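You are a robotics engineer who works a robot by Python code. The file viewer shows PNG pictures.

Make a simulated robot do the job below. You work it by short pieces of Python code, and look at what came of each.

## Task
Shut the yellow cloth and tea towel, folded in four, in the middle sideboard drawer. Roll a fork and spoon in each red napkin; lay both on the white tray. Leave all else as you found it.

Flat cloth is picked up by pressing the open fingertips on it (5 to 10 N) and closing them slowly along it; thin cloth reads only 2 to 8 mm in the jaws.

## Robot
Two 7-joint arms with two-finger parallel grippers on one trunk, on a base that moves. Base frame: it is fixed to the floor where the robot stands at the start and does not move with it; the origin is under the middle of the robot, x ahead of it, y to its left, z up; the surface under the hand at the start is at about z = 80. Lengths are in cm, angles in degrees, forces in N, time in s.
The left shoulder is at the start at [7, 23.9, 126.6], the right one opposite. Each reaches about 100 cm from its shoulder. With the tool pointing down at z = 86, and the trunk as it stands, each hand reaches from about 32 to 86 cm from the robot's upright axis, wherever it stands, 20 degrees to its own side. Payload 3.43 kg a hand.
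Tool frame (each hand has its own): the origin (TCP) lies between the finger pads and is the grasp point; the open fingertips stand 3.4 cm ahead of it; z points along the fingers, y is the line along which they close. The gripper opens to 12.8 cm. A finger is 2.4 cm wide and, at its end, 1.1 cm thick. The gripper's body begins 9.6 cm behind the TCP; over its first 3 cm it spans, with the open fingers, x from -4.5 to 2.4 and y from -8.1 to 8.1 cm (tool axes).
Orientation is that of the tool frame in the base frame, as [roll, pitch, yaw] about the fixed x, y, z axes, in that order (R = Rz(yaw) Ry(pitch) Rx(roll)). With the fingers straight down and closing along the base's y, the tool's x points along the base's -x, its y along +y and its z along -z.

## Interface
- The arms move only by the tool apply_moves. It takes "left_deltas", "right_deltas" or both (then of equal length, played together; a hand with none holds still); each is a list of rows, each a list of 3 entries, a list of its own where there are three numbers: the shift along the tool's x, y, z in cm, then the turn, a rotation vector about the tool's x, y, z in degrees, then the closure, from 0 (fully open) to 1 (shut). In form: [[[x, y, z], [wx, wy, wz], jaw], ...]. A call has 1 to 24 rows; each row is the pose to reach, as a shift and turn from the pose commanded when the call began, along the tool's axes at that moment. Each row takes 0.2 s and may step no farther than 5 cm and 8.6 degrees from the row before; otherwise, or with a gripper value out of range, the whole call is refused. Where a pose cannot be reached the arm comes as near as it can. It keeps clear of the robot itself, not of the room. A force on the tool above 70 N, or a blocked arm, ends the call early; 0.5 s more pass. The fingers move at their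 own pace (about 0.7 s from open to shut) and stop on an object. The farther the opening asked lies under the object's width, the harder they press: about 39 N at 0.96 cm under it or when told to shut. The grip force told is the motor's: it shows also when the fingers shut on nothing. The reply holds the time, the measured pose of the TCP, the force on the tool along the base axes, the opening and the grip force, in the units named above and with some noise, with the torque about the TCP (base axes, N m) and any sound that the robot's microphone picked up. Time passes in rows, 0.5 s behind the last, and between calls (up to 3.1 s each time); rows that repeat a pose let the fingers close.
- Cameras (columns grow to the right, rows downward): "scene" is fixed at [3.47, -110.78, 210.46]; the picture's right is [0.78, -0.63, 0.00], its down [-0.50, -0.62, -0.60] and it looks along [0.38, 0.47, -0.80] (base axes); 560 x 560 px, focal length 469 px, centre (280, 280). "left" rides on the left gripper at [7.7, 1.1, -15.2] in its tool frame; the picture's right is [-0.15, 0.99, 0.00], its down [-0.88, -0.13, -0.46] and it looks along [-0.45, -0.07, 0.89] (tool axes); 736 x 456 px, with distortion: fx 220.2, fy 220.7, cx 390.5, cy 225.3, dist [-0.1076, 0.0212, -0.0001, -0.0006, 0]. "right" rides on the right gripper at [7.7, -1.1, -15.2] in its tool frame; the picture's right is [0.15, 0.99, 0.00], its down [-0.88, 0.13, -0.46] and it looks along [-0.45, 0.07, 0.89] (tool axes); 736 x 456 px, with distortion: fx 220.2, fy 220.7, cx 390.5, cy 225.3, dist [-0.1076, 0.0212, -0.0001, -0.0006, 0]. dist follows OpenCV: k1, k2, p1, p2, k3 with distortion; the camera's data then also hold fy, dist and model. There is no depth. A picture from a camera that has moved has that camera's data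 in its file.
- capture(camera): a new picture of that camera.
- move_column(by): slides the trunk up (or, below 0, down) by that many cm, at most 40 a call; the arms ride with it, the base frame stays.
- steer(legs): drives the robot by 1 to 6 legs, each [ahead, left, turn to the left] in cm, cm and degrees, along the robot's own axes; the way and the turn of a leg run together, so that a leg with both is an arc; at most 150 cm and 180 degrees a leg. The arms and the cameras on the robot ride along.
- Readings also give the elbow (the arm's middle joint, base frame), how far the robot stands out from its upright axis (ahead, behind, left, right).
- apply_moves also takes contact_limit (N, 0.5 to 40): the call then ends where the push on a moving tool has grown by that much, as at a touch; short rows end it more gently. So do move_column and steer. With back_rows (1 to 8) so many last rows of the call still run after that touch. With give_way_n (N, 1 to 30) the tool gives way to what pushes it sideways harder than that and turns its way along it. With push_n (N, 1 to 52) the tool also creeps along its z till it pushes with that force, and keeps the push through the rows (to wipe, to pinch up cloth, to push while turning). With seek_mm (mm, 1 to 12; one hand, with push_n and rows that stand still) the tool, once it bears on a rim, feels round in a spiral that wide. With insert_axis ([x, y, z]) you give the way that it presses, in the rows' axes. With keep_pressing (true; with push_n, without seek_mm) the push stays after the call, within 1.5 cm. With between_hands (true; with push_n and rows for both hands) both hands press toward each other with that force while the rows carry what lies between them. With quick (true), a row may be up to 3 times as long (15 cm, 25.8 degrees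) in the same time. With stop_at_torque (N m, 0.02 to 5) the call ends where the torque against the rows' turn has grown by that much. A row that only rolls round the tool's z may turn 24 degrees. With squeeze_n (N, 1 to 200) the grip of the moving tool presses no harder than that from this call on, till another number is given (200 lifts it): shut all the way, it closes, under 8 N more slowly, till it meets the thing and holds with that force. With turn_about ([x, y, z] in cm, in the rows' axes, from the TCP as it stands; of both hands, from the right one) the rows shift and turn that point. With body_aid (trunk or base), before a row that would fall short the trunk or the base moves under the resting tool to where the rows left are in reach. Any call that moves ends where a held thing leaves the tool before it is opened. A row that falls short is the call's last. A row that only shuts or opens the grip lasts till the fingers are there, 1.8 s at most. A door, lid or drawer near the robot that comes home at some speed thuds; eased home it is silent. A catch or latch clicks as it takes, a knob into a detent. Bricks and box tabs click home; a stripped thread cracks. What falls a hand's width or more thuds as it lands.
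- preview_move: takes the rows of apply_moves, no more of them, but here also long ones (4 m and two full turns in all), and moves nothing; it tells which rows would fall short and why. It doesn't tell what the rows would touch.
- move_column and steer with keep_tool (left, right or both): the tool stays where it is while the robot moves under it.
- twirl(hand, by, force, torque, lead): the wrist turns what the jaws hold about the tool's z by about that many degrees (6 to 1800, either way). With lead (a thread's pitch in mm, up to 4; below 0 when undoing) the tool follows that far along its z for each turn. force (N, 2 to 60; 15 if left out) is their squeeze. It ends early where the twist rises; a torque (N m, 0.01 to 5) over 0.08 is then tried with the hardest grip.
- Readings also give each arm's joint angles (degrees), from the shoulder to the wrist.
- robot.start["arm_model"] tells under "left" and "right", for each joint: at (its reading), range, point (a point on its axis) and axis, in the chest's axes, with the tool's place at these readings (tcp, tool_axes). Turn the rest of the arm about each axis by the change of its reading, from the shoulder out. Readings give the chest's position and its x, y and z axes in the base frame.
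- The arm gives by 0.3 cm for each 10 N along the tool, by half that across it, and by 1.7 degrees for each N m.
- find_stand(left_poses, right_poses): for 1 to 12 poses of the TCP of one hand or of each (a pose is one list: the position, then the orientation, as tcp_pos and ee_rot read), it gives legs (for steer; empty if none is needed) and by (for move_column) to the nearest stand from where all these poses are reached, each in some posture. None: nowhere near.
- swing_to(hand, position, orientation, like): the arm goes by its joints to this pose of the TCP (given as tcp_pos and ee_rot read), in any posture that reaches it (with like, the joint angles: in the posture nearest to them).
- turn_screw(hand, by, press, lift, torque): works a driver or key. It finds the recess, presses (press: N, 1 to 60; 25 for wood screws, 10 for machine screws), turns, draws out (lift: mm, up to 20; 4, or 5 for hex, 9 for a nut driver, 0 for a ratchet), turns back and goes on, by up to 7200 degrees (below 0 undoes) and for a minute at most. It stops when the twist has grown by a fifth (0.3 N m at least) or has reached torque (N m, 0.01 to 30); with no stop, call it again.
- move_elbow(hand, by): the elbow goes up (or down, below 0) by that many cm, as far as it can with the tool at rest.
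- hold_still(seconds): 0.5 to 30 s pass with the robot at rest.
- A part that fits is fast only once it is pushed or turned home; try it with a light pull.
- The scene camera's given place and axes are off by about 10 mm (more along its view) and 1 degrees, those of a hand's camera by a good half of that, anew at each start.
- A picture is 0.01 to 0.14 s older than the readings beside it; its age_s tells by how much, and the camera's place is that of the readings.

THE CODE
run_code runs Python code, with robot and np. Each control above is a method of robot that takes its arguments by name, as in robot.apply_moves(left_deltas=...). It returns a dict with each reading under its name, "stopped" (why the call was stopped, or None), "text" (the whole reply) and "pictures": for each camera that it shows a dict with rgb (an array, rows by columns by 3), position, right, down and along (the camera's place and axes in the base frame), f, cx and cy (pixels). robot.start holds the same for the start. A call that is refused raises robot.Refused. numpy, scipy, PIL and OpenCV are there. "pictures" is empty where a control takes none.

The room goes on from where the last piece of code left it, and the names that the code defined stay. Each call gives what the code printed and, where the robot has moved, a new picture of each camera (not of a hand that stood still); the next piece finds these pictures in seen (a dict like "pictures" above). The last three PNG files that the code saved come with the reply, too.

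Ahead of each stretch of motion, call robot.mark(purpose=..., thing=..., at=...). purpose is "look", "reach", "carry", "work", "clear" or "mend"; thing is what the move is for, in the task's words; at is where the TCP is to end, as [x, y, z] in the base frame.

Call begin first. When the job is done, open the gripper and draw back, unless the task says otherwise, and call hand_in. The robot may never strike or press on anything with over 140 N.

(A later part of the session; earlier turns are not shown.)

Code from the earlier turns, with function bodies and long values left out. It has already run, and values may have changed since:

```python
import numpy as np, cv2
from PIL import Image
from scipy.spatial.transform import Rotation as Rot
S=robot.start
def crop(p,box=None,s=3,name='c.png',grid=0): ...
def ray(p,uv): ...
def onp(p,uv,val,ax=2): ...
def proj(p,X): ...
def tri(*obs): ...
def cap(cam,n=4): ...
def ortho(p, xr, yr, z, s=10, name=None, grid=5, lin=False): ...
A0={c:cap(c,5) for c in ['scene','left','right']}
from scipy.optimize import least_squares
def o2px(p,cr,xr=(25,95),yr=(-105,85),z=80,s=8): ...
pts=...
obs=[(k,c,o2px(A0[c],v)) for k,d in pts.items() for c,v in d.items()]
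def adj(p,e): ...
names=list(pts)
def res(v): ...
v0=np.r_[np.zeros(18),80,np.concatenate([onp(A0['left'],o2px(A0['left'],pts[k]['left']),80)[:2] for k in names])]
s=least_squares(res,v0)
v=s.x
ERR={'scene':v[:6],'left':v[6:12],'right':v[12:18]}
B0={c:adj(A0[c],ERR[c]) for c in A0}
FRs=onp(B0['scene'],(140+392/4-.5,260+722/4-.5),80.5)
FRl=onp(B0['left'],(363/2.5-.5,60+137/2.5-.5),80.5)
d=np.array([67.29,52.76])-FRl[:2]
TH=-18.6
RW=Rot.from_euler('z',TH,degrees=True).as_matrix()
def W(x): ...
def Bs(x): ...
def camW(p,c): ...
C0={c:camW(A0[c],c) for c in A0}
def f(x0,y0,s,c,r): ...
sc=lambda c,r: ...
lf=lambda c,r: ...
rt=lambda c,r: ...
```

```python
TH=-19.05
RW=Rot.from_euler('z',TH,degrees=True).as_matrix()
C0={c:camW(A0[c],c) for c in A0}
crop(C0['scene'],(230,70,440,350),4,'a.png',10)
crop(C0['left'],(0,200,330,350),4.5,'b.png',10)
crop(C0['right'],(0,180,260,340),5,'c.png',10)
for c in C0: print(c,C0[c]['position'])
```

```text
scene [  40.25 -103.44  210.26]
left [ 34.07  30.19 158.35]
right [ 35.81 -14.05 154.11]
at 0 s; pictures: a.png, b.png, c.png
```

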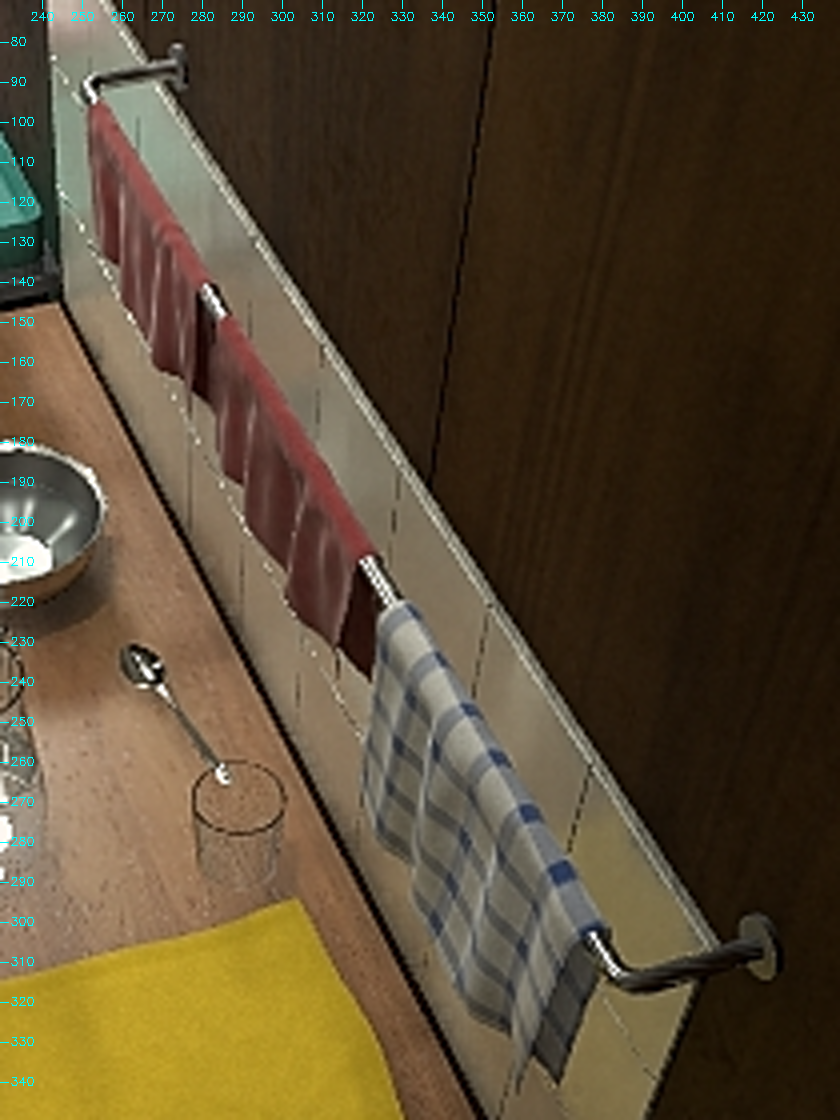

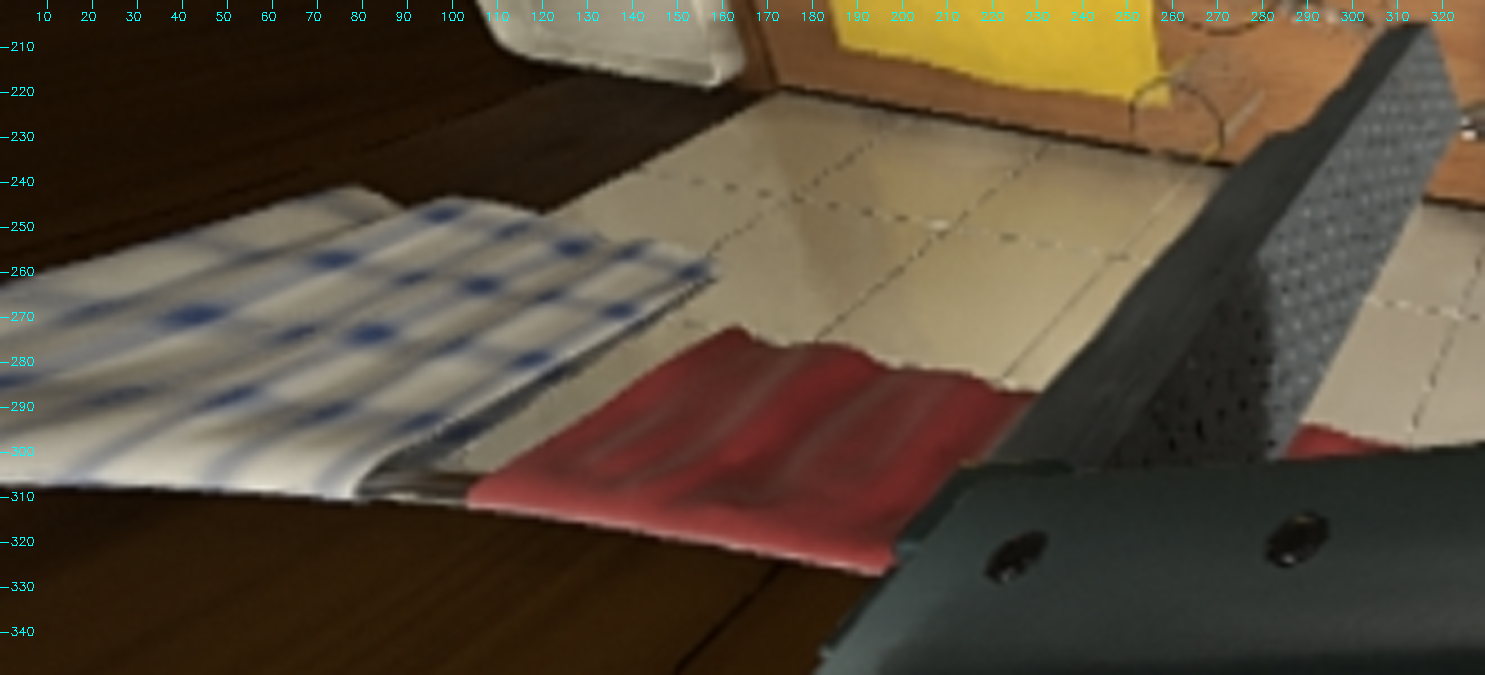

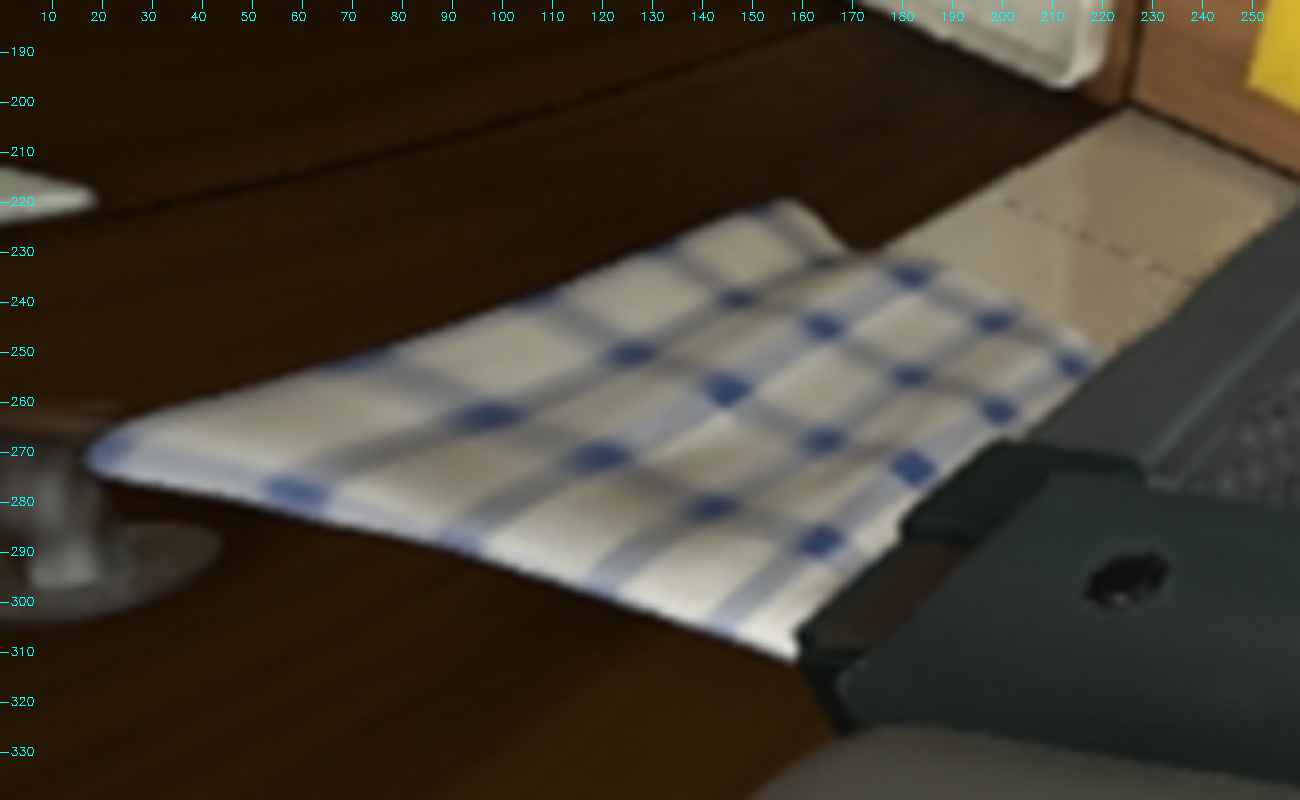

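```python
sc=lambda c,r:(C0['scene'],f(230,70,4,c,r)); lf=lambda c,r:(C0['left'],f(0,200,4.5,c,r)); rt=lambda c,r:(C0['right'],f(0,180,5,c,r))
print('towel top right',tri(sc(597,927),rt(88,458)))
print('towel top left',tri(sc(398,603),lf(358,490)))
print('napR top right',tri(sc(371,556),lf(468,495)))
print('towel bot right',tri(sc(517,1092),lf(355,185),rt(790,200)))
print('towel bot left',tri(sc(363,795),lf(712,262),rt(1100,357)))
print('napR bot right',tri(sc(338,647),lf(738,327)))
for nm,o in dict(flR=sc(760,947),flL=sc(178,66)).items(): print(nm,onp(*o,89.5,0))
for nm,o in dict(kneeR=sc(622,982),kneeL=sc(88,85),n1L=sc(95,102),n1R=sc(208,283),n2L=sc(223,317),n2R=sc(371,556),tL=sc(398,603),tR=sc(597,927)).items(): print(nm,onp(*o,80.5,0))
# glassware rims
def ow(c,cr,z=80.6):
    R0=Rot.from_euler('z',-18.6,degrees=True).as_matrix()
    X=RW.T@R0@np.array([100-cr[1]/8,85-cr[0]/8,z]); return (C0[c],proj(C0[c],X)[0])
print('jug rim',tri(ow('scene',(535,300)),ow('left',(779,257)),ow('right',(652,258))))
print('glass back',tri(ow('scene',(715,148)),ow('left',(810,125)),ow('right',(766,123))))
print('glass front',tri(ow('scene',(428,370)),ow('left',(507,357))))
print('bowl',tri(ow('scene',(362,219)),ow('left',(440,201)),ow('right',(395,195))))
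print('tray corner FR',tri(ow('scene',(1322,378)),ow('left',(1368,375)),ow('right',(1350,376))))
print('tray corner BR',tri(ow('scene',(1322,103)),ow('left',(1368,92)),ow('right',(1350,92))))
print('side table FR',tri(ow('scene',(1344,419)),ow('left',(1342,417)),ow('right',(1339,418))))
```

```text
towel top right (array([ 80.71, -56.25, 129.98]), [0.01, 0.01])
towel top left (array([ 80.8 , -30.18, 129.91]), [0.25, 0.25])
napR top right (array([ 80.82, -25.74, 129.73]), [0.12, 0.12])
towel bot right (array([ 79.93, -54.62, 111.05]), [0.1, 0.13, 0.04])
towel bot left (array([ 79.33, -33.18, 113.34]), [1.47, 3.22, 3.84])
napR bot right (array([ 80.16, -22.81, 118.23]), [0.61, 0.61])
flR [ 89.5  -59.1  127.82]
flL [ 89.5   35.27 128.22]
kneeR [ 80.5  -59.61 129.58]
kneeL [ 80.5   31.39 130.26]
n1L [ 80.5   29.62 129.77]
n1R [ 80.5    3.37 130.34]
n2L [ 80.5    0.24 129.6 ]
n2R [ 80.5  -26.24 130.13]
tL [ 80.5  -30.46 129.98]
tR [ 80.5  -56.49 130.38]
jug rim (array([ 58.9 ,  -0.83, 101.12]), [0.11, 0.15, 0.19])
glass back (array([ 78.81, -10.49,  89.37]), [0.07, 0.06, 0.09])
glass front (array([52.73, 22.95, 89.24]), [0.12, 0.12])
bowl (array([70.28, 30.41, 89.38]), [0.19, 0.24, 0.4])
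tray corner FR (array([ 52.95, -80.41,  83.91]), [0.1, 0.13, 0.17])
tray corner BR (array([ 86.68, -80.1 ,  83.94]), [0.16, 0.14, 0.17])
side table FR (array([ 48.44, -82.52,  80.3 ]), [0.15, 0.2, 0.18])
at 0 s; pictures: none, as the robot has not moved
```

```python
o1=ortho(C0['left'],(-40,70),(-110,70),2,4,grid=10); o2=ortho(C0['right'],(-40,70),(-110,70),2,4,grid=10); o3=ortho(C0['scene'],(-40,70),(-110,70),2,4,grid=10)
Image.fromarray(np.vstack([o1,o2,o3])).save('a.png')
crop(C0['scene'],(0,0,200,490),2.5,'b.png',20)
print('back flaps', onp(*sc(372,678),81.8,0), onp(*sc(338,647),80.0,0), onp(*sc(557,1085),81.8,0),onp(*sc(517,1092),79.9,0), onp(*sc(212,403),81.8,0),onp(*sc(190,378),80,0))
print('base top', tri((C0['left'],(338,93)),(C0['right'],(415,113))),tri((C0['left'],(378,88)),(C0['right'],(456,120))))
```

```text
back flaps [ 81.8  -25.89 118.35] [ 80.   -23.94 120.04] [ 81.8  -55.69 112.39] [ 79.9  -54.58 110.88] [ 81.8    5.45 117.82] [ 80.     5.53 120.58]
base top (array([27.88, -2.4 , 14.9 ]), [0.36, 0.36]) (array([20.76, 20.14, 17.41]), [1.26, 1.26])
at 0 s; pictures: a.png, b.png
```

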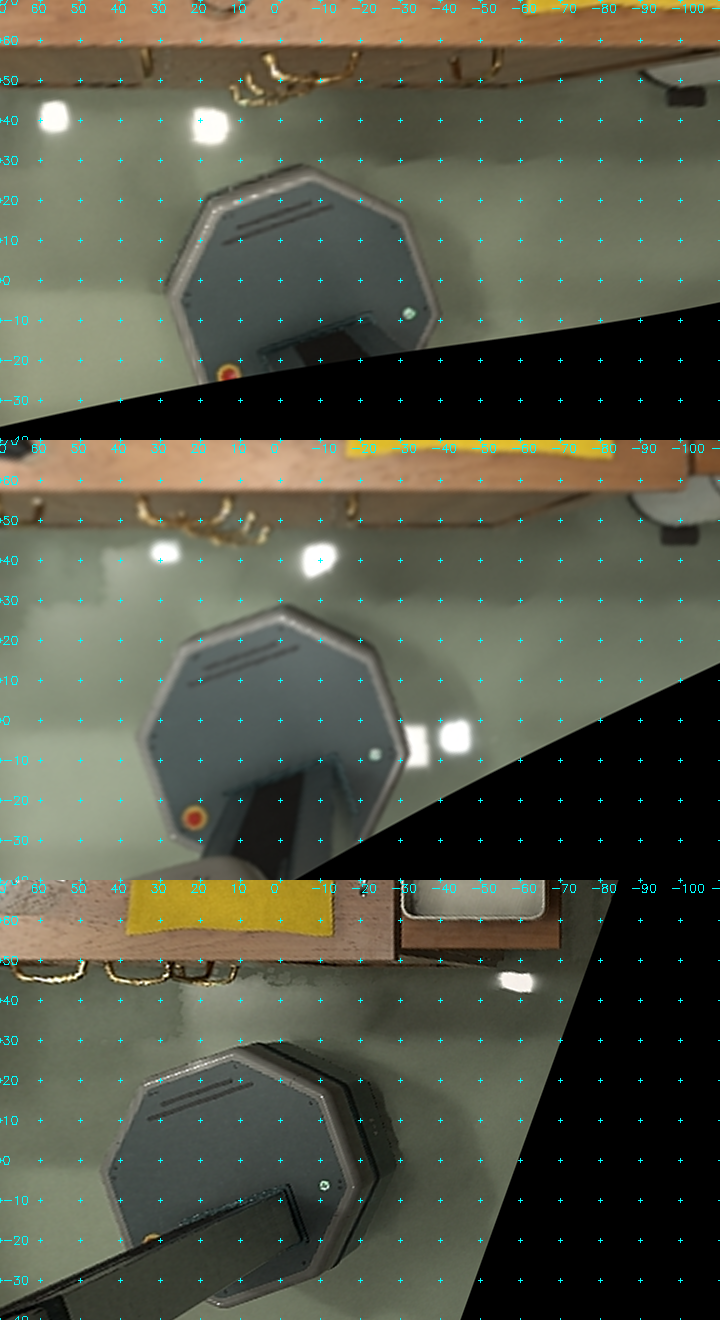

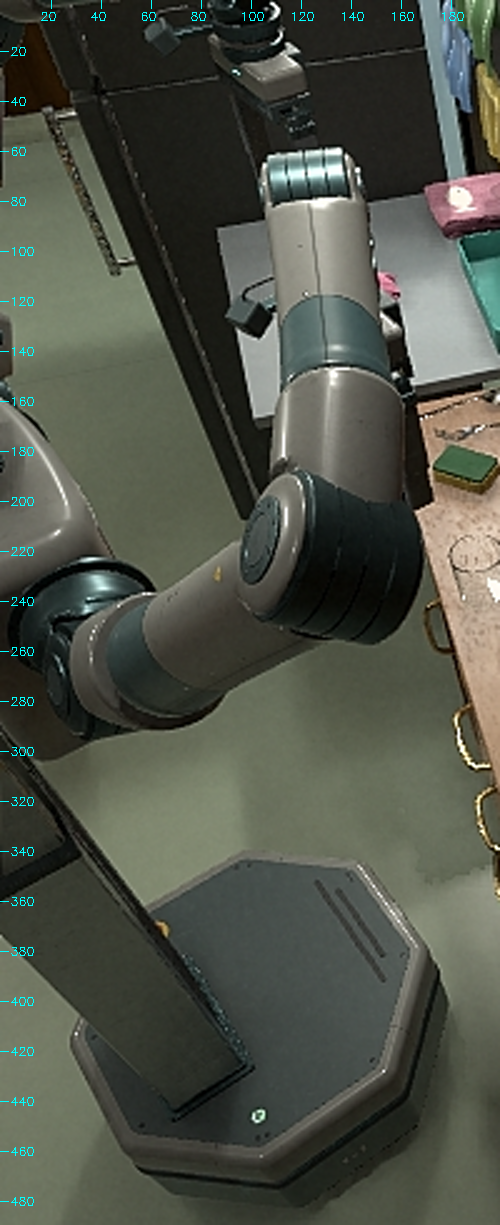

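```python
AM=S['arm_model']
st={'r':S}
def rd(): return st['r']
def Rm(e): return Rot.from_euler('xyz',e,degrees=True).as_matrix()
def pose(h,r=None):
    r=r or rd(); return W(r[h+'_tcp_pos']), RW.T@Rm(r[h+'_ee_rot'])
def Rx(a): return Rot.from_euler('x',a,degrees=True).as_matrix()
def Ry(a): return Rot.from_euler('y',a,degrees=True).as_matrix()
def Rz(a): return Rot.from_euler('z',a,degrees=True).as_matrix()
DOWN=np.diag([-1.,1,-1])
def ori(yaw=0,fwd=0,side=0):
    # yaw about vertical first, then lean: fwd>0 fingers point toward +x, side>0 fingers point toward +y
    return Rx(side)@Ry(-fwd)@Rz(yaw)@DOWN
def fk(h,q):
    m=AM[h]; R=np.eye(3); t=np.zeros(3); pts=[]; axs=[]
    for i in range(7):
        a=np.array(m['axis'][i]); a=a/np.linalg.norm(a); p=np.array(m['point'][i])
        pts.append(R@p+t); axs.append(R@a)
        Ri=Rot.from_rotvec(a*np.radians(q[i]-m['at'][i])).as_matrix()
        t=t+R@(p-Ri@p); R=R@Ri
    return R@np.array(m['tcp'])+t, R@np.array(m['tool_axes']).T, np.array(pts), np.array(axs)
def ik(h,p,R,q0,chest,it=60,k=0.0):
    q=np.array(q0,float); rg=np.array(AM[h]['range']); pc=np.array(p)-chest
    for i in range(it):
        t,Rt,P,A=fk(h,q); e=np.r_[(pc-t)/30,Rot.from_matrix(R@Rt.T).as_rotvec()]
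        if np.linalg.norm(e)<1e-3 and (k==0 or i>3): break
        J=np.vstack([np.cross(A,t-P).T/30,A.T]); Ji=J.T@np.linalg.inv(J@J.T+1e-3*np.eye(6))
        g=-(q-rg.mean(1))/(rg[:,1]-rg[:,0])*2; g=g**3
        dq=Ji@e+k*(np.eye(7)-Ji@J)@g; n=np.abs(dq).max()
        q=np.clip(q+np.degrees(dq*min(1,0.2/max(n,1e-9))),rg[:,0],rg[:,1])
    t,Rt,P,A=fk(h,q)
    return q,np.linalg.norm(pc-t),np.degrees(Rot.from_matrix(R@Rt.T).magnitude()),P+chest
from scipy.spatial.transform import Slerp
def sim(h,wps,q0,chest,k=0.02,verbose=True):
    q=np.array(q0,float); p0,R0,_,_=fk(h,q); p0=p0+chest; R0=Rot.from_matrix(R0).as_matrix()
    for p,R in wps:
        sl=Slerp([0,1],Rot.from_matrix([R0,R])); n=max(3,int(np.linalg.norm(np.array(p)-p0)/3),int(np.degrees(Rot.from_matrix(R@R0.T).magnitude())/6)); worst=0
        for s in np.linspace(0,1,n+1)[1:]:
            q,e,ea,P=ik(h,p0+(np.array(p)-p0)*s,sl(s).as_matrix(),q,chest,k=k); worst=max(worst,e,ea)
        if verbose: print(h,np.round(p,0),'q',q.round(0),'err %.1f'%worst,'elb',P[3].round(0),'wr',P[5].round(0))
        p0,R0=np.array(p,float),R
    return q
qL=S['left_joint angles']; qR=S['right_joint angles']
ch=np.array([7.4,-28,116.6])
for yw in (-90,90):
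    print('yaw',yw)
    sim('left',[((42,5,95),ori(yw/2,20)),((34,7.4,50),ori(yw,55)),((43,7.4,43),ori(yw,55)),((15,7.4,43),ori(yw,55)),((25,0,80),ori(yw,20)),((66,-19.5,90),ori(yw)),((66,-19.5,101),ori(yw)),((50,-19.5,84),ori(yw,45)),((59,-32,84),ori(0)),((32,7,70),ori(0)),((32,7,38),ori(0)),((40,-10,100),ori(yw/2,20)),((78,-32.5,132),ori(yw,45))],qL,ch)
for yw in (90,-90):
    print('yaw',yw)
    sim('right',[((66,-44.5,90),ori(yw)),((66,-44.5,101),ori(yw)),((50,-44.5,84),ori(yw,45)),((78,-54,132),ori(yw,45))],qR,ch)
```

```text
yaw -90
left [42  5 95] q [ 86.  83. -85. 144.  72. -87.  32.] err 16.3 elb [ 22.  38. 116.] wr [ 42.  10. 117.]
left [34.  7. 50.] q [ -5.  55. -82. 101. -64. -62.  36.] err 20.7 elb [12. 29. 89.] wr [15.  7. 64.]
left [43.  7. 43.] q [  3.  46. -79.  83. -63. -51.  41.] err 0.0 elb [16. 25. 85.] wr [24.  7. 57.]
left [15.  7. 43.] q [-21.  44. -83.  78. -83. -72.  54.] err 0.0 elb [ 3. 23. 86.] wr [-4.  7. 57.]
left [25  0 80] q [-11.  81. -67. 144.  -8. -97.  -5.] err 34.6 elb [ 13.  38. 107.] wr [19.  9. 89.]
left [ 66. -20.  90.] q [ 84.  26. -86. 101.  85. -92. -16.] err 34.6 elb [ 54.  12. 113.] wr [ 66. -20. 114.]
left [ 66. -20. 101.] q [ 93.  26. -82. 100.  95. -98. -16.] err 0.0 elb [ 54.  12. 119.] wr [ 66. -20. 125.]
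left [ 50. -20.  84.] q [  75.   19. -116.  144.   22. -115.   35.] err 2.6 elb [ 54.   7. 105.] wr [ 35. -20. 100.]
left [ 59 -32  84] q [  68.   11.  -78.  102.   71. -102.   87.] err 0.4 elb [ 54.   1. 102.] wr [ 59. -32. 108.]
left [32  7 70] q [ 31.  76. -82. 144.  41. -74.  74.] err 0.5 elb [ 21.  37. 105.] wr [32.  7. 94.]
left [32  7 38] q [ 14.  49. -85.  90.  27. -45.  67.] err 0.0 elb [22. 26. 87.] wr [32.  7. 62.]
left [ 40 -10 100] q [102.  42. -84. 144.  89. -96.  77.] err 22.7 elb [ 47.  22. 124.] wr [ 43. -11. 125.]
left [ 78. -32. 132.] q [124.   7. -90.  78.  80. -86. -19.] err 15.5 elb [ 49.  -2. 141.] wr [ 61. -33. 149.]
yaw 90
left [42  5 95] q [ 86.  83. -84. 144.  72. -87. 122.] err 16.3 elb [ 22.  38. 116.] wr [ 42.  10. 117.]
left [34.  7. 50.] q [-43.  19.  -3. 101. -63.  -6. 172.] err 19.2 elb [-11.  10.  85.] wr [15.  7. 64.]
left [43.  7. 43.] q [-28.  15.  -2.  83. -59.  -1. 164.] err 0.0 elb [-2.  7. 78.] wr [24.  7. 57.]
left [15.  7. 43.] q [-48.  -3.  23.  78. -44.  35. 131.] err 0.0 elb [-16.  -5.  86.] wr [-4.  7. 57.]
left [25  0 80] q [ -55.   13.   11.  144.   14. -103.  103.] err 34.1 elb [-18.   6.  90.] wr [15.  5. 87.]
left [ 66. -20.  90.] q [  67.   22.  -62.  101.   71. -111.  160.] err 30.0 elb [ 52.   9. 102.] wr [ 66. -20. 114.]
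left [ 66. -20. 101.] q [  79.   22.  -62.  100.   84. -115.  164.] err 0.0 elb [ 55.   9. 111.] wr [ 66. -20. 125.]
left [ 50. -20.  84.] q [  13.   12.  -52.  144.  -20. -115.  131.] err 9.2 elb [26.  2. 76.] wr [ 34. -20. 100.]
left [ 59 -32  84] q [  27.  -23.   -7.  106.  -48. -115.  -11.] err 28.0 elb [ 35. -21.  83.] wr [ 61. -23. 105.]
left [32  7 70] q [  15.  -23.   63.  144.  -31. -115.  -81.] err 30.4 elb [ 26. -18.  78.] wr [32. 10. 95.]
left [32  7 38] q [-10. -17.  43.  90.  -5. -72. -43.] err 6.1 elb [  9. -14.  75.] wr [32.  7. 62.]
left [ 40 -10 100] q [  61.  -23.    3.  144. -131. -115.  -63.] err 47.2 elb [ 50. -21. 100.] wr [ 41. -10. 131.]
left [ 78. -32. 132.] q [  86.  -23.  -10.   78.  -14. -115.  107.] err 56.4 elb [ 53. -21. 117.] wr [ 62. -31. 149.]
yaw 90
right [ 66. -44.  90.] q [ -66.  147.   61.  105.  -79.   66. -172.] err 32.6 elb [ 49. -73. 131.] wr [ 66. -45. 120.]
right [ 66. -44. 101.] q [ -66.  144.   78.  104.  -76.   83. -172.] err 33.0 elb [ 48. -75. 131.] wr [ 64. -45. 131.]
right [ 50. -44.  84.] q [ -66.  147.   32.  144. -164.  105. -119.] err 36.1 elb [ 49. -74. 129.] wr [ 43. -50. 106.]
right [ 78 -54 132] q [ -41.  140.   67.   95.  -89.   69. -172.] err 44.6 elb [ 38. -77. 142.] wr [ 61. -54. 149.]
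yaw -90
right [ 66. -44.  90.] q [-66. 147.  52. 105. -76.  60. -25.] err 4.7 elb [ 49. -73. 130.] wr [ 66. -48. 116.]
right [ 66. -44. 101.] q [-61. 147.  60. 103. -68.  72. -28.] err 2.7 elb [ 47. -73. 134.] wr [ 66. -46. 125.]
right [ 50. -44.  84.] q [ -66.  147.   32.  144. -164.  105.   60.] err 36.1 elb [ 49. -74. 129.] wr [ 43. -50. 106.]
right [ 78 -54 132] q [-31. 145.  49.  94. -79.  57. -38.] err 27.2 elb [ 35. -75. 147.] wr [ 61. -54. 149.]
at 0 s; pictures: none, as the robot has not moved
```

```python
rng=np.random.default_rng(0)
def sols(h,p,R,chest,n=60):
    rg=np.array(AM[h]['range']); out=[]
    for i in range(n):
        q,e,ea,P=ik(h,p,R,rg[:,0]+rng.random(7)*(rg[:,1]-rg[:,0]),chest,it=80)
        if e<0.1 and ea<0.3: out.append((np.min(np.minimum(q-rg[:,0],rg[:,1]-q)),q,P[3]))
    out.sort(key=lambda a:-a[0]); return out
ch=np.array([3.4,-31,126.6])
for m,q,e in sols('right',(66,-44.5,90),ori(90),ch)[:14]: print('%.0f'%m,q.round(0),e.round(0))
qR2=sols('right',(66,-44.5,90),ori(90),ch)[0][1]
print([np.linalg.norm(fk('left',[0,0,0,a,0,0,0])[2][5]-fk('left',[0,0,0,a,0,0,0])[2][1]).round(1) for a in (2,30,60,90,120,144)])
sim('left',[((66,-19.5,90),ori(-90)),((66,-19.5,101),ori(-90)),((50,-19.5,84),ori(-90,45)),((59,-32,84),ori(0)),((59,-20,108),ori(0)),((38,-5,105),ori(0)),((32,7,70),ori(0)),((32,7,45),ori(0)),((36,0,85),ori(0)),((55,-20,115),ori(-45,20)),((78,-32.5,132),ori(-90,45))],qL,ch)
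sim('left',[((42,5,100),ori(-30,0)),((36,7.4,75),ori(-60,20)),((34,7.4,50),ori(-90,55)),((43,7.4,43),ori(-90,55)),((15,7.4,43),ori(-90,55))],qL,ch)
```

```text
21 [  69.   28.  -78.   92. -108.   92.  151.] [ 47. -72. 114.]
18 [ 101.   21. -129.   92.  101.  -55.  -27.] [ 51. -68. 132.]
7 [  55.   23.  -55.   92. -123.  108.  143.] [ 44. -69. 105.]
7 [ 106.   16. -140.   92.  111.  -46.  -30.] [ 51. -65. 136.]
4 [  53.   21.  -51.   92. -126.  111.  141.] [ 44. -68. 104.]
0 [  49.   18.  -43.   92. -133.  115.  137.] [ 43. -66. 101.]
0 [  49.   18.  -44.   92.   48. -115.  -43.] [ 43. -66. 101.]
0 [ 109.   12. -147.   92.  -62.   40.  146.] [ 51. -62. 138.]
0 [  49.   18.  -44.   92. -132.  115.  137.] [ 43. -66. 101.]
0 [  49.   18.  -44.   92. -132.  115.  137.] [ 43. -66. 101.]
0 [  49.   18.  -44.   92. -132.  115.  137.] [ 43. -66. 101.]
0 [  49.   18.  -44.   92.   48. -115.  -43.] [ 43. -66. 101.]
[np.float64(76.6), np.float64(75.6), np.float64(69.7), np.float64(59.1), np.float64(44.6), np.float64(31.1)]
left [ 66. -20.  90.] q [  88.   25. -107.   91.   88.  -72.  -24.] err 0.0 elb [ 50.   8. 124.] wr [ 66. -20. 114.]
left [ 66. -20. 101.] q [  95.   27. -102.   94.   94.  -81.  -24.] err 0.0 elb [ 50.  10. 130.] wr [ 66. -20. 125.]
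left [ 50. -20.  84.] q [  70.   27. -123.  134.    7.  -99.   31.] err 0.0 elb [ 46.  10. 111.] wr [ 33. -20. 101.]
left [ 59 -32  84] q [ 58.  13. -75.  92.  59. -98.  73.] err 0.0 elb [ 47.  -1. 105.] wr [ 59. -32. 108.]
left [ 59 -20 108] q [  79.   28.  -67.  108.   86. -110.   77.] err 0.0 elb [ 49.  10. 120.] wr [ 59. -20. 132.]
left [ 38  -5 105] q [ 86.  60. -81. 144.  94. -95.  89.] err 5.1 elb [ 34.  29. 126.] wr [ 41.  -4. 129.]
left [32  7 70] q [ 34.  71. -91. 125.  39. -61.  68.] err 6.1 elb [ 20.  32. 112.] wr [32.  7. 94.]
left [32  7 45] q [ 21.  47. -90.  79.  36. -37.  60.] err 0.0 elb [21. 22. 97.] wr [32.  7. 69.]
left [36  0 85] q [ 41.  67. -74. 142.  56. -86.  73.] err 0.0 elb [ 24.  31. 113.] wr [ 36.   0. 109.]
left [ 55 -20 115] q [ 97.  33. -80. 128.  84. -99.  48.] err 0.7 elb [ 47.  13. 132.] wr [ 47. -20. 137.]
left [ 78. -32. 132.] q [112.  12. -88.  84.  68. -85. -17.] err 0.0 elb [ 50.  -1. 143.] wr [ 61. -33. 149.]
left [ 42   5 100] q [ 106.   74. -115.  139.   86.  -81.   34.] err 0.0 elb [ 25.  33. 129.] wr [ 42.   5. 124.]
left [36.  7. 75.] q [  60.   74. -124.  133.    9.  -56.   34.] err 0.0 elb [ 22.  33. 118.] wr [28.  7. 97.]
left [34.  7. 50.] q [  17.   43. -114.   75.  -58.  -67.   60.] err 0.0 elb [19. 20. 95.] wr [15.  7. 64.]
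left [43.  7. 43.] q [  18.   31. -110.   47.  -62.  -53.   73.] err 0.0 elb [21. 12. 90.] wr [24.  7. 57.]
left [15.  7. 43.] q [  -7.   31. -103.   46.  -74.  -72.   75.] err 0.0 elb [ 5. 12. 89.] wr [-4.  7. 57.]
at 0 s; pictures: none, as the robot has not moved
```

```python
from scipy.interpolate import PchipInterpolator
from scipy.spatial.transform import RotationSpline
def show(r,full=False):
    st['r']={**st['r'],**r}
    print('t',r.get('t'),'stopped:',r.get('stopped'))
    for h in ('left','right'):
        p,R=pose(h)
        print(' ',h[0],p.round(2),'z',R[:,2].round(2),'y',R[:,1].round(2),'F',W(rd()[h+'_contact_force']).round(1),'w',rd()[h+'_gripper_width'],'gf',rd()[h+'_finger_force'],'q',np.round(rd()[h+'_joint angles']).astype(int),'elb',W(rd()[h+'_elbow']).round(0))
    known=('t:','left_','right_','trunk travel','robot x','stands out','chest ')
    for l in r['text'].split('\n'):
        if full or not l.startswith(known): print('  |',l)
    return r
def base():
    x,y,a=rd()['robot x, y, heading']; return W([x,y,0])[:2],a-TH
def chest(): return W(rd()['chest position'])
def mark(purpose,thing,at): robot.mark(purpose=purpose,thing=thing,at=[round(float(a),1) for a in Bs(at)])
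def drive(x,y,hd=0,**k):
    b,a=base(); d=Rz(-a)[:2,:2]@(np.array([x,y])-b); ph=np.radians(hd-a)
    V=np.eye(2) if abs(ph)<1e-4 else np.array([[np.sin(ph),-(1-np.cos(ph))],[1-np.cos(ph),np.sin(ph)]])/ph
    v=np.linalg.solve(V,d); r=show(robot.steer(legs=[[float(v[0]),float(v[1]),float(hd-a)]],**k)); print('base',base(),'chest',chest()); return r
JAW={'left':12.8,'right':12.8}
def plan(paths,v=4.5,w=7.8,ease=True,n=None):
    # paths: {hand:[(pos,R,width),...]} equal counts; smooth path through the waypoints
    K=len(next(iter(paths.values()))); D={}
    for h,wp in paths.items():
        p,R=pose(h); P=[p];Rs=[R];J=[JAW[h]]
        for a in wp:
            P.append(P[-1] if a[0] is None else np.array(a[0],float)); Rs.append(Rs[-1] if a[1] is None else a[1]); J.append(J[-1] if len(a)<3 or a[2] is None else a[2])
        D[h]=(np.array(P),Rot.from_matrix(Rs),np.array(J))
    seg=np.max([np.maximum(np.linalg.norm(np.diff(P,axis=0),axis=1)/v,np.degrees((Rs[1:]*Rs[:-1].inv()).magnitude())/w) for P,Rs,J in D.values()],0)
    T=np.r_[0,np.cumsum(np.maximum(seg,0.3))]; tt=np.linspace(0,T[-1],600)
    F={h:(PchipInterpolator(T,P) if K>1 else (lambda t,P=P:P[0]+np.outer(np.asarray(t)/T[-1],P[1]-P[0])),Slerp(T,Rs),J) for h,(P,Rs,J) in D.items()}
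    c=np.max([np.maximum(np.linalg.norm(np.diff(fp(tt),axis=0),axis=1)/v,np.degrees((fr(tt[1:])*fr(tt[:-1]).inv()).magnitude())/w) for fp,fr,J in F.values()],0)
    c=np.r_[0,np.cumsum(c+1e-6)]; L=c[-1]
    if n is None:
        N=max(1,int(np.ceil(L+(1 if ease and L>1.5 else 0)))); steps=np.ones(N)
        if ease and N>2: steps[0]=steps[-1]=0.5
    else: steps=np.ones(n)
    ts=np.clip(np.interp(np.cumsum(steps)/steps.sum()*L,c,tt),0,T[-1])
    return {h:list(zip(fp(ts),fr(ts).as_matrix(),np.interp(ts,T,J))) for h,(fp,fr,J) in F.items()}
def torows(seq,p0,R0):
    return [[[round(float(a),3) for a in R0.T@(p-p0)],[round(float(a),3) for a in np.degrees(Rot.from_matrix(R0.T@R).as_rotvec())],float(np.clip(1-j/12.8,0,1))] for p,R,j in seq]
def run(seqs,quiet=False,**k):
    N=len(next(iter(seqs.values()))); nc=int(np.ceil(N/24)); cuts=np.linspace(0,N,nc+1).round().astype(int)
    ref={h:pose(h) for h in seqs}
    for a,b in zip(cuts[:-1],cuts[1:]):
        r=robot.apply_moves(**{h+'_deltas':torows(s[a:b],*ref[h]) for h,s in seqs.items()},**k)
        for h,s in seqs.items(): JAW[h]=s[b-1][2]; ref[h]=s[b-1][:2]
        st['r']={**st['r'],**r}
        if r['stopped'] or b==N: break
        if max(np.linalg.norm(pose(h)[0]-ref[h][0]) for h in seqs)>2: print('FELL SHORT'); break
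    if not quiet or r['stopped']: show(r)
    return r
def go(L=None,R=None,v=4.5,w=7.8,ease=True,n=None,hold=0,quiet=False,**k):
    s=plan({h:p for h,p in (('left',L),('right',R)) if p},v,w,ease,n)
    for h in s: s[h]+= [s[h][-1]]*hold
    return run(s,quiet,**k)
def prev(L=None,R=None,v=4.5,w=7.8):
    s=plan({h:p for h,p in (('left',L),('right',R)) if p},v,w); N=len(next(iter(s.values()))); idx=np.unique(np.linspace(0,N-1,min(N,24)).round().astype(int))
    r=robot.preview_move(**{h+'_deltas':torows([q[i] for i in idx],*pose(h)) for h,q in s.items()}); print(N,'rows:',r['text'])
def eul(R): return [float(a) for a in Rot.from_matrix(RW@R).as_euler('xyz',degrees=True)]
def look(c,n=3): return camW(cap(c,n),c)
mark('reach','middle sideboard drawer',(53,-15,143))
drive(3,-31,0)
```

```text
t 3.0 stopped: None
  l [ 52.95 -13.82 143.14] z [-0. -0. -1.] y [-0.02  1.   -0.  ] F [ 0.3 -0.4  0.2] w 12.8 gf 0.1 q [ 149   28 -114   90  139  -99   55] elb [ 31.  11. 159.]
  r [ 41.04 -53.89 139.04] z [ 0.  0. -1.] y [-0.02  1.    0.  ] F [ 0.1 -0.3  0.1] w 12.8 gf 0.1 q [ -24  134   69  116  -39   98 -115] elb [ 25. -83. 155.]
base (array([  3.37, -30.86]), 1.1500000000000021) chest [  3.78 -30.71 126.6 ]
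at 3 s; pictures: scene, right, left
```

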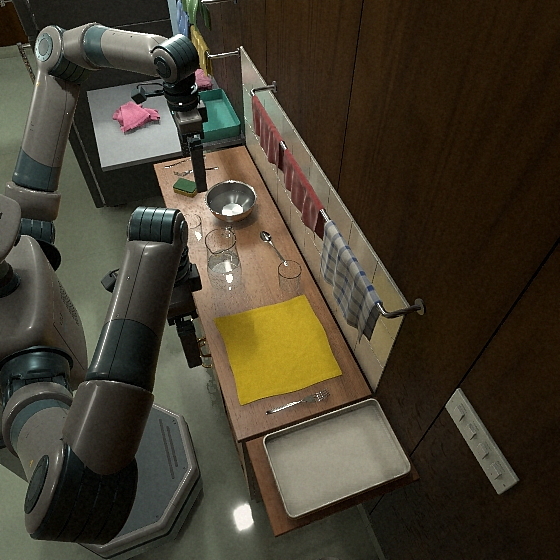

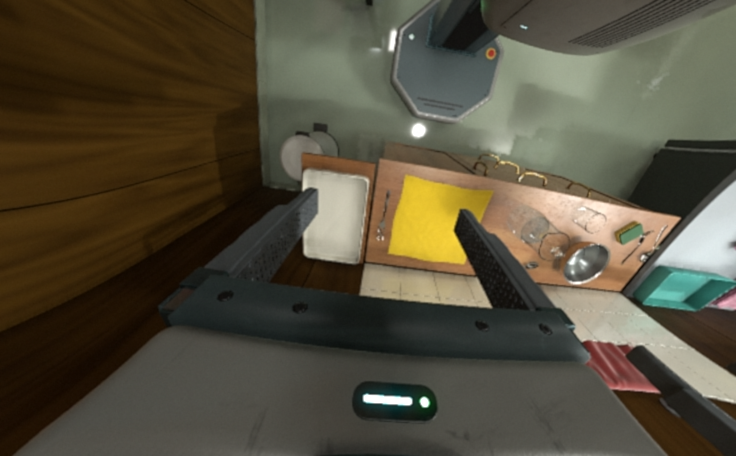

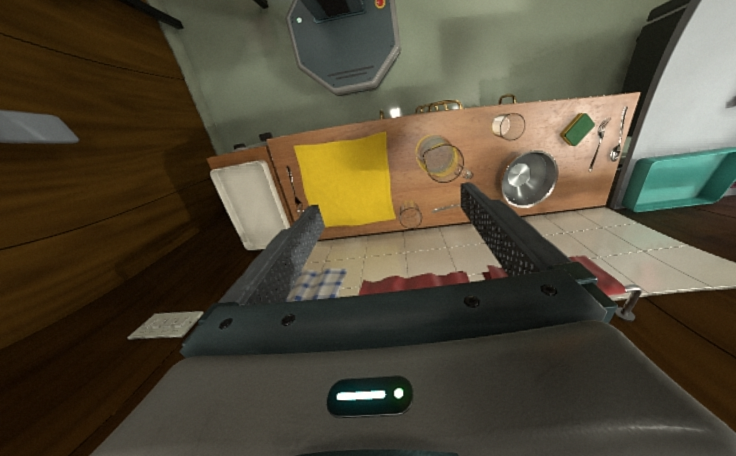

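```python
C1={c:look(c,4) for c in ('left','right','scene')}
ortho(C1['left'],(35,100),(-105,85),80.6,8,'a.png')
ortho(C1['right'],(35,100),(-105,85),80.6,8,'b.png')
wp=[((45,-3,112),ori(-20,0),10),((36,7.4,80),ori(-60,20),6),((33,7.4,52),ori(-90,55),4.5)]
prev(L=wp)
prev(L=wp+[((42.5,7.4,44),ori(-90,55),4.5),((15,7.4,44),ori(-90,55),4.5)])
sim('left',[a[:2] for a in wp],rd()['left_joint angles'],chest())
```

```text
23 rows: left hand would fall short: row 11, 12, 13, 14, 15, 16, 17, 18, 19, 20, 21, 22, 23 (row 11: joint 4 at its end (1 is at the shoulder); short by 3.3 cm and 4.0 degrees; another posture of the arm reaches the last pose; with body_aid the robot looks for a place from which the rows are in reach)
32 rows: left hand would fall short: row 9, 10, 11, 12, 13, 14, 15, 16, 17, 18, 19 (row 9: joint 4 at its end (1 is at the shoulder); short by 8.2 cm and 11.0 degrees; another posture of the arm reaches the last pose; with body_aid the robot looks for a place from which the rows are in reach)
left [ 45  -3 112] q [ 122.   58. -112.  136.  106.  -83.   53.] err 0.0 elb [ 32.  28. 139.] wr [ 45.  -3. 136.]
left [36.  7. 80.] q [ 32.  80. -87. 140.  18. -62.  20.] err 5.2 elb [ 16.  35. 118.] wr [ 28.   7. 102.]
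left [33.  7. 52.] q [  3.  48. -89.  81. -67. -59.  51.] err 0.0 elb [12. 23. 96.] wr [14.  7. 66.]
at 3 s; pictures: scene, a.png, b.png
```

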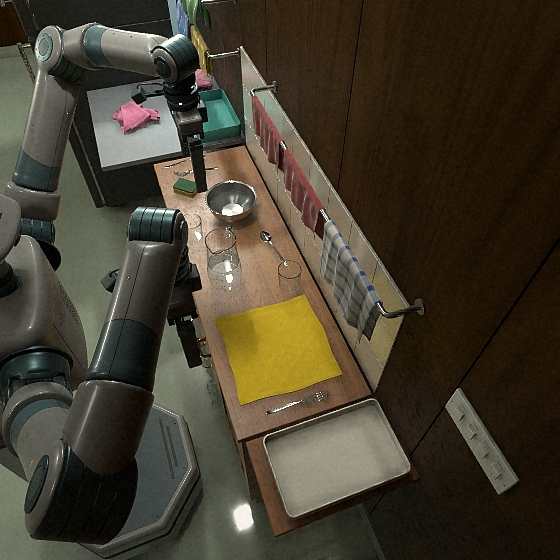

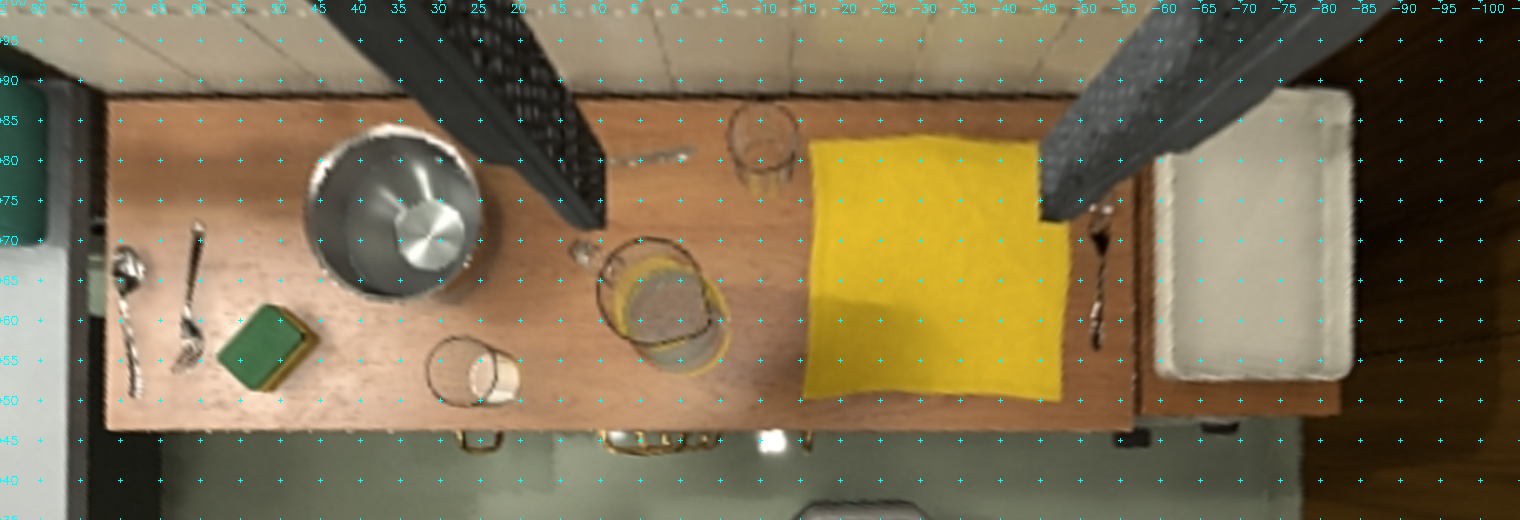

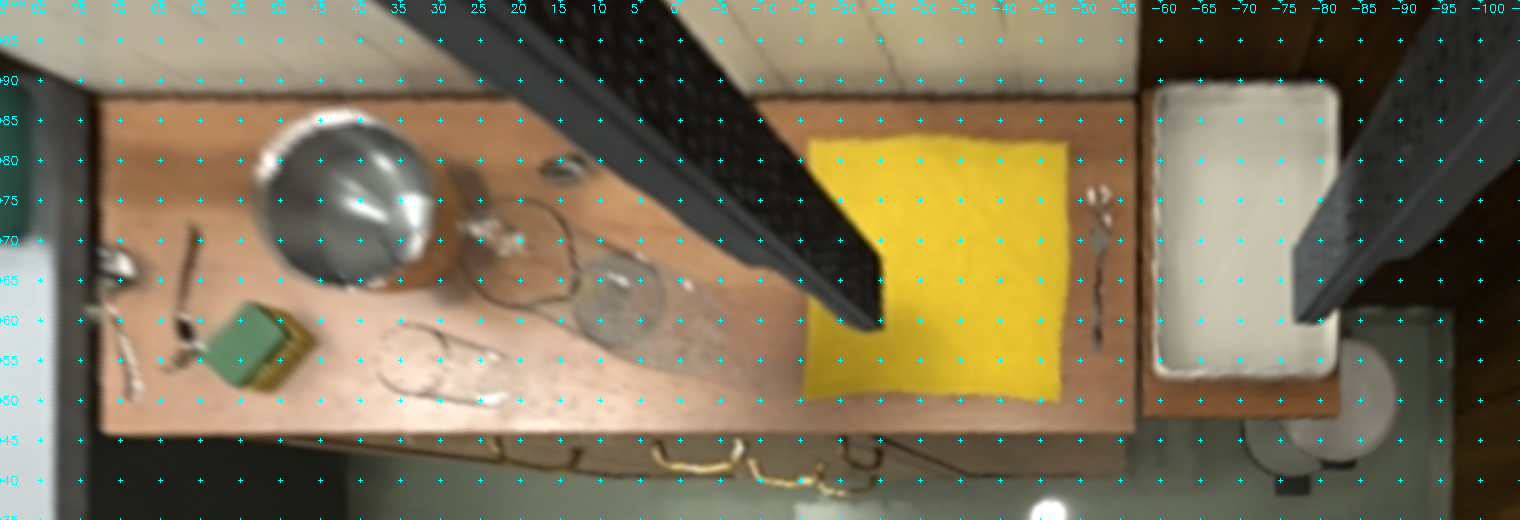

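```python
wp=[((48,4,116),ori(-20,0),10),((39,15,92),ori(-45,0),7),((35,13,68),ori(-70,15),5),((34,7.4,50),ori(-90,55),4.5)]
prev(L=wp)
prev(L=wp+[((42.5,7.4,44),ori(-90,55),4.5),((15,7.4,44),ori(-90,55),4.5)])
sim('left',[a[:2] for a in wp],rd()['left_joint angles'],chest())
```

```text
26 rows: every row is in reach
35 rows: every row is in reach
left [ 48   4 116] q [ 125.   66. -110.  126.  109.  -92.   39.] err 0.0 elb [ 28.  31. 138.] wr [ 48.   4. 140.]
left [39 15 92] q [  94.   89. -116.  133.   75.  -74.    1.] err 0.0 elb [ 14.  36. 126.] wr [ 39.  15. 116.]
left [35 13 68] q [  53.   74. -121.  119.   12.  -43.   20.] err 0.0 elb [ 21.  34. 116.] wr [29. 13. 91.]
left [34.  7. 50.] q [  12.   44. -106.   75.  -61.  -64.   57.] err 0.0 elb [17. 21. 94.] wr [15.  7. 64.]
at 3 s; pictures: scene
```

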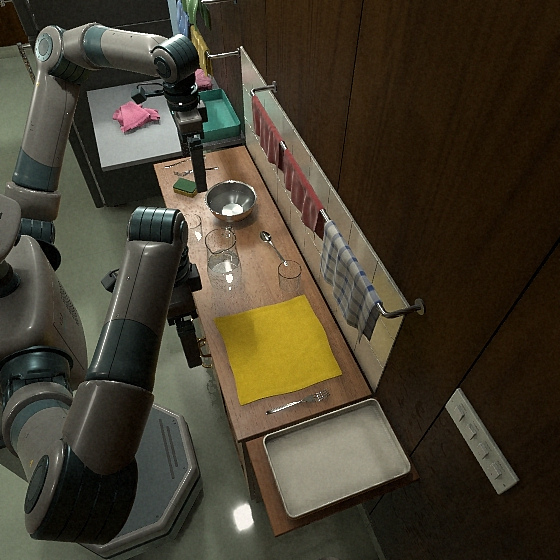

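```python
mark('reach','middle sideboard drawer',(34,7.4,50))
go(L=wp)
c=look('left'); C2=c
crop(c,(150,60,620,360),3,'a.png',20)
print(proj(c,[[43.7,7.4,43],[44.5,2.3,43],[44.5,12.7,43],[47.5,2,43],[47.5,13,43]]))
```

```text
t 10.6 stopped: None
  l [34.03  7.43 50.08] z [ 0.82 -0.   -0.58] y [0.58 0.   0.82] F [1.1 1.  0.4] w 4.67 gf 0.0 q [  20   43 -119   76  -56  -69   60] elb [20. 20. 95.]
  r [ 41.01 -53.85 139.05] z [ 0.  0. -1.] y [-0.02  1.    0.  ] F [-0.2  0.3  0. ] w 12.8 gf 0.1 q [ -24  134   69  116  -39   98 -116] elb [ 25. -83. 155.]
  | left joints allow a turn about the tool's z of: [240.0, -120.0]
[[388.11 181.37]
 [397.13 215.  ]
 [385.12 136.79]
 [408.47 208.34]
 [398.45 130.52]]
at 11 s; pictures: scene, left, a.png
```

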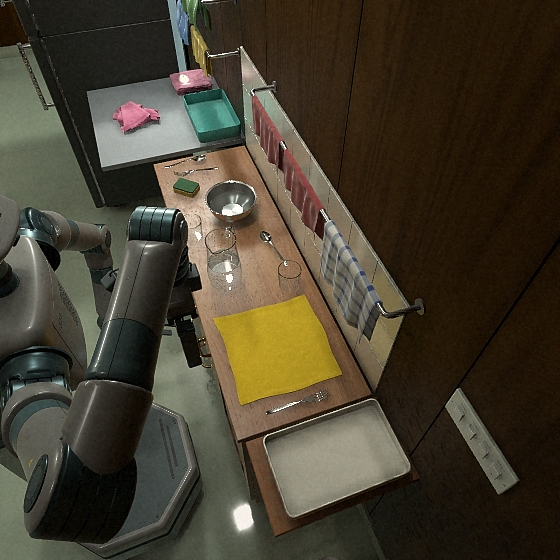

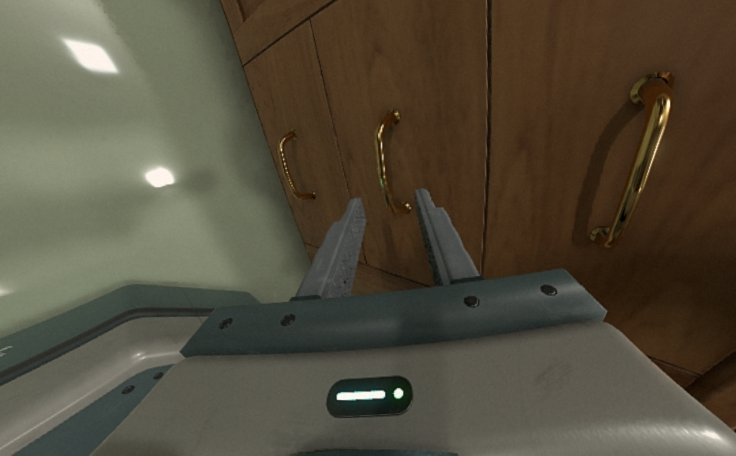

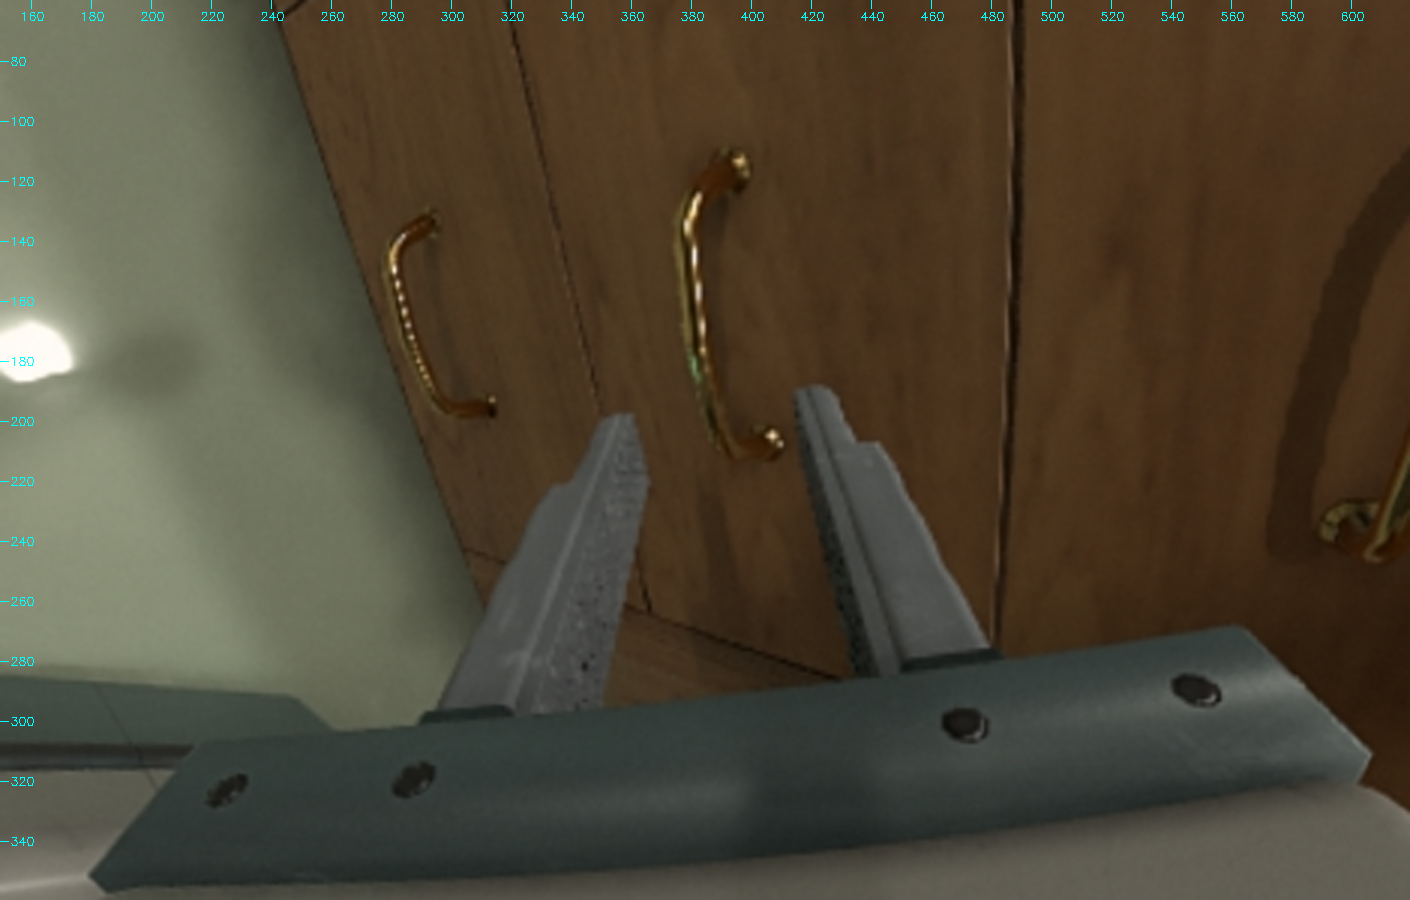

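```python
crop(C1['right'],(455,135,555,200),10,'a.png',10)
for nm,uv in dict(fL=(393.5,116),fR=(405.5,207),topfL=(637,94),topfR=(597,234),lowfL=(293,134),lowfR=(313,195)).items(): print(nm,onp(C2,uv,47.5,0),onp(C2,uv,48,0))
for nm,uv in dict(gapTop=(488,100),gapLow=(330,110),cornerR=(365.5,263),cornerL=(309,19)).items(): print(nm,onp(C2,uv,47.5,0),onp(C2,uv,48,0))
print(onp(C2,(380,160),43.5,0),onp(C2,(380,160),44,0))
```

```text
fL [47.5  14.82 42.54] [48.   14.81 42.2 ]
fR [47.5   2.16 42.5 ] [48.    1.9  42.15]
topfL [47.5  14.43 65.24] [48.   14.42 65.34]
topfR [47.5   2.12 65.34] [48.    1.86 65.45]
lowfL [47.5  14.78 18.81] [48.   14.78 17.99]
lowfR [47.5   2.22 19.27] [48.    1.97 18.46]
gapTop [47.5  15.15 54.06] [48.   15.15 53.95]
gapLow [47.5  17.21 30.94] [48.   17.25 30.37]
cornerR [ 47.5  -12.17  30.49] [ 48.   -12.71  29.9 ]
cornerL [47.5  29.28 30.86] [48.   29.56 30.29]
[43.5  10.16 42.44] [44.   10.04 42.03]
at 11 s; pictures: a.png
```

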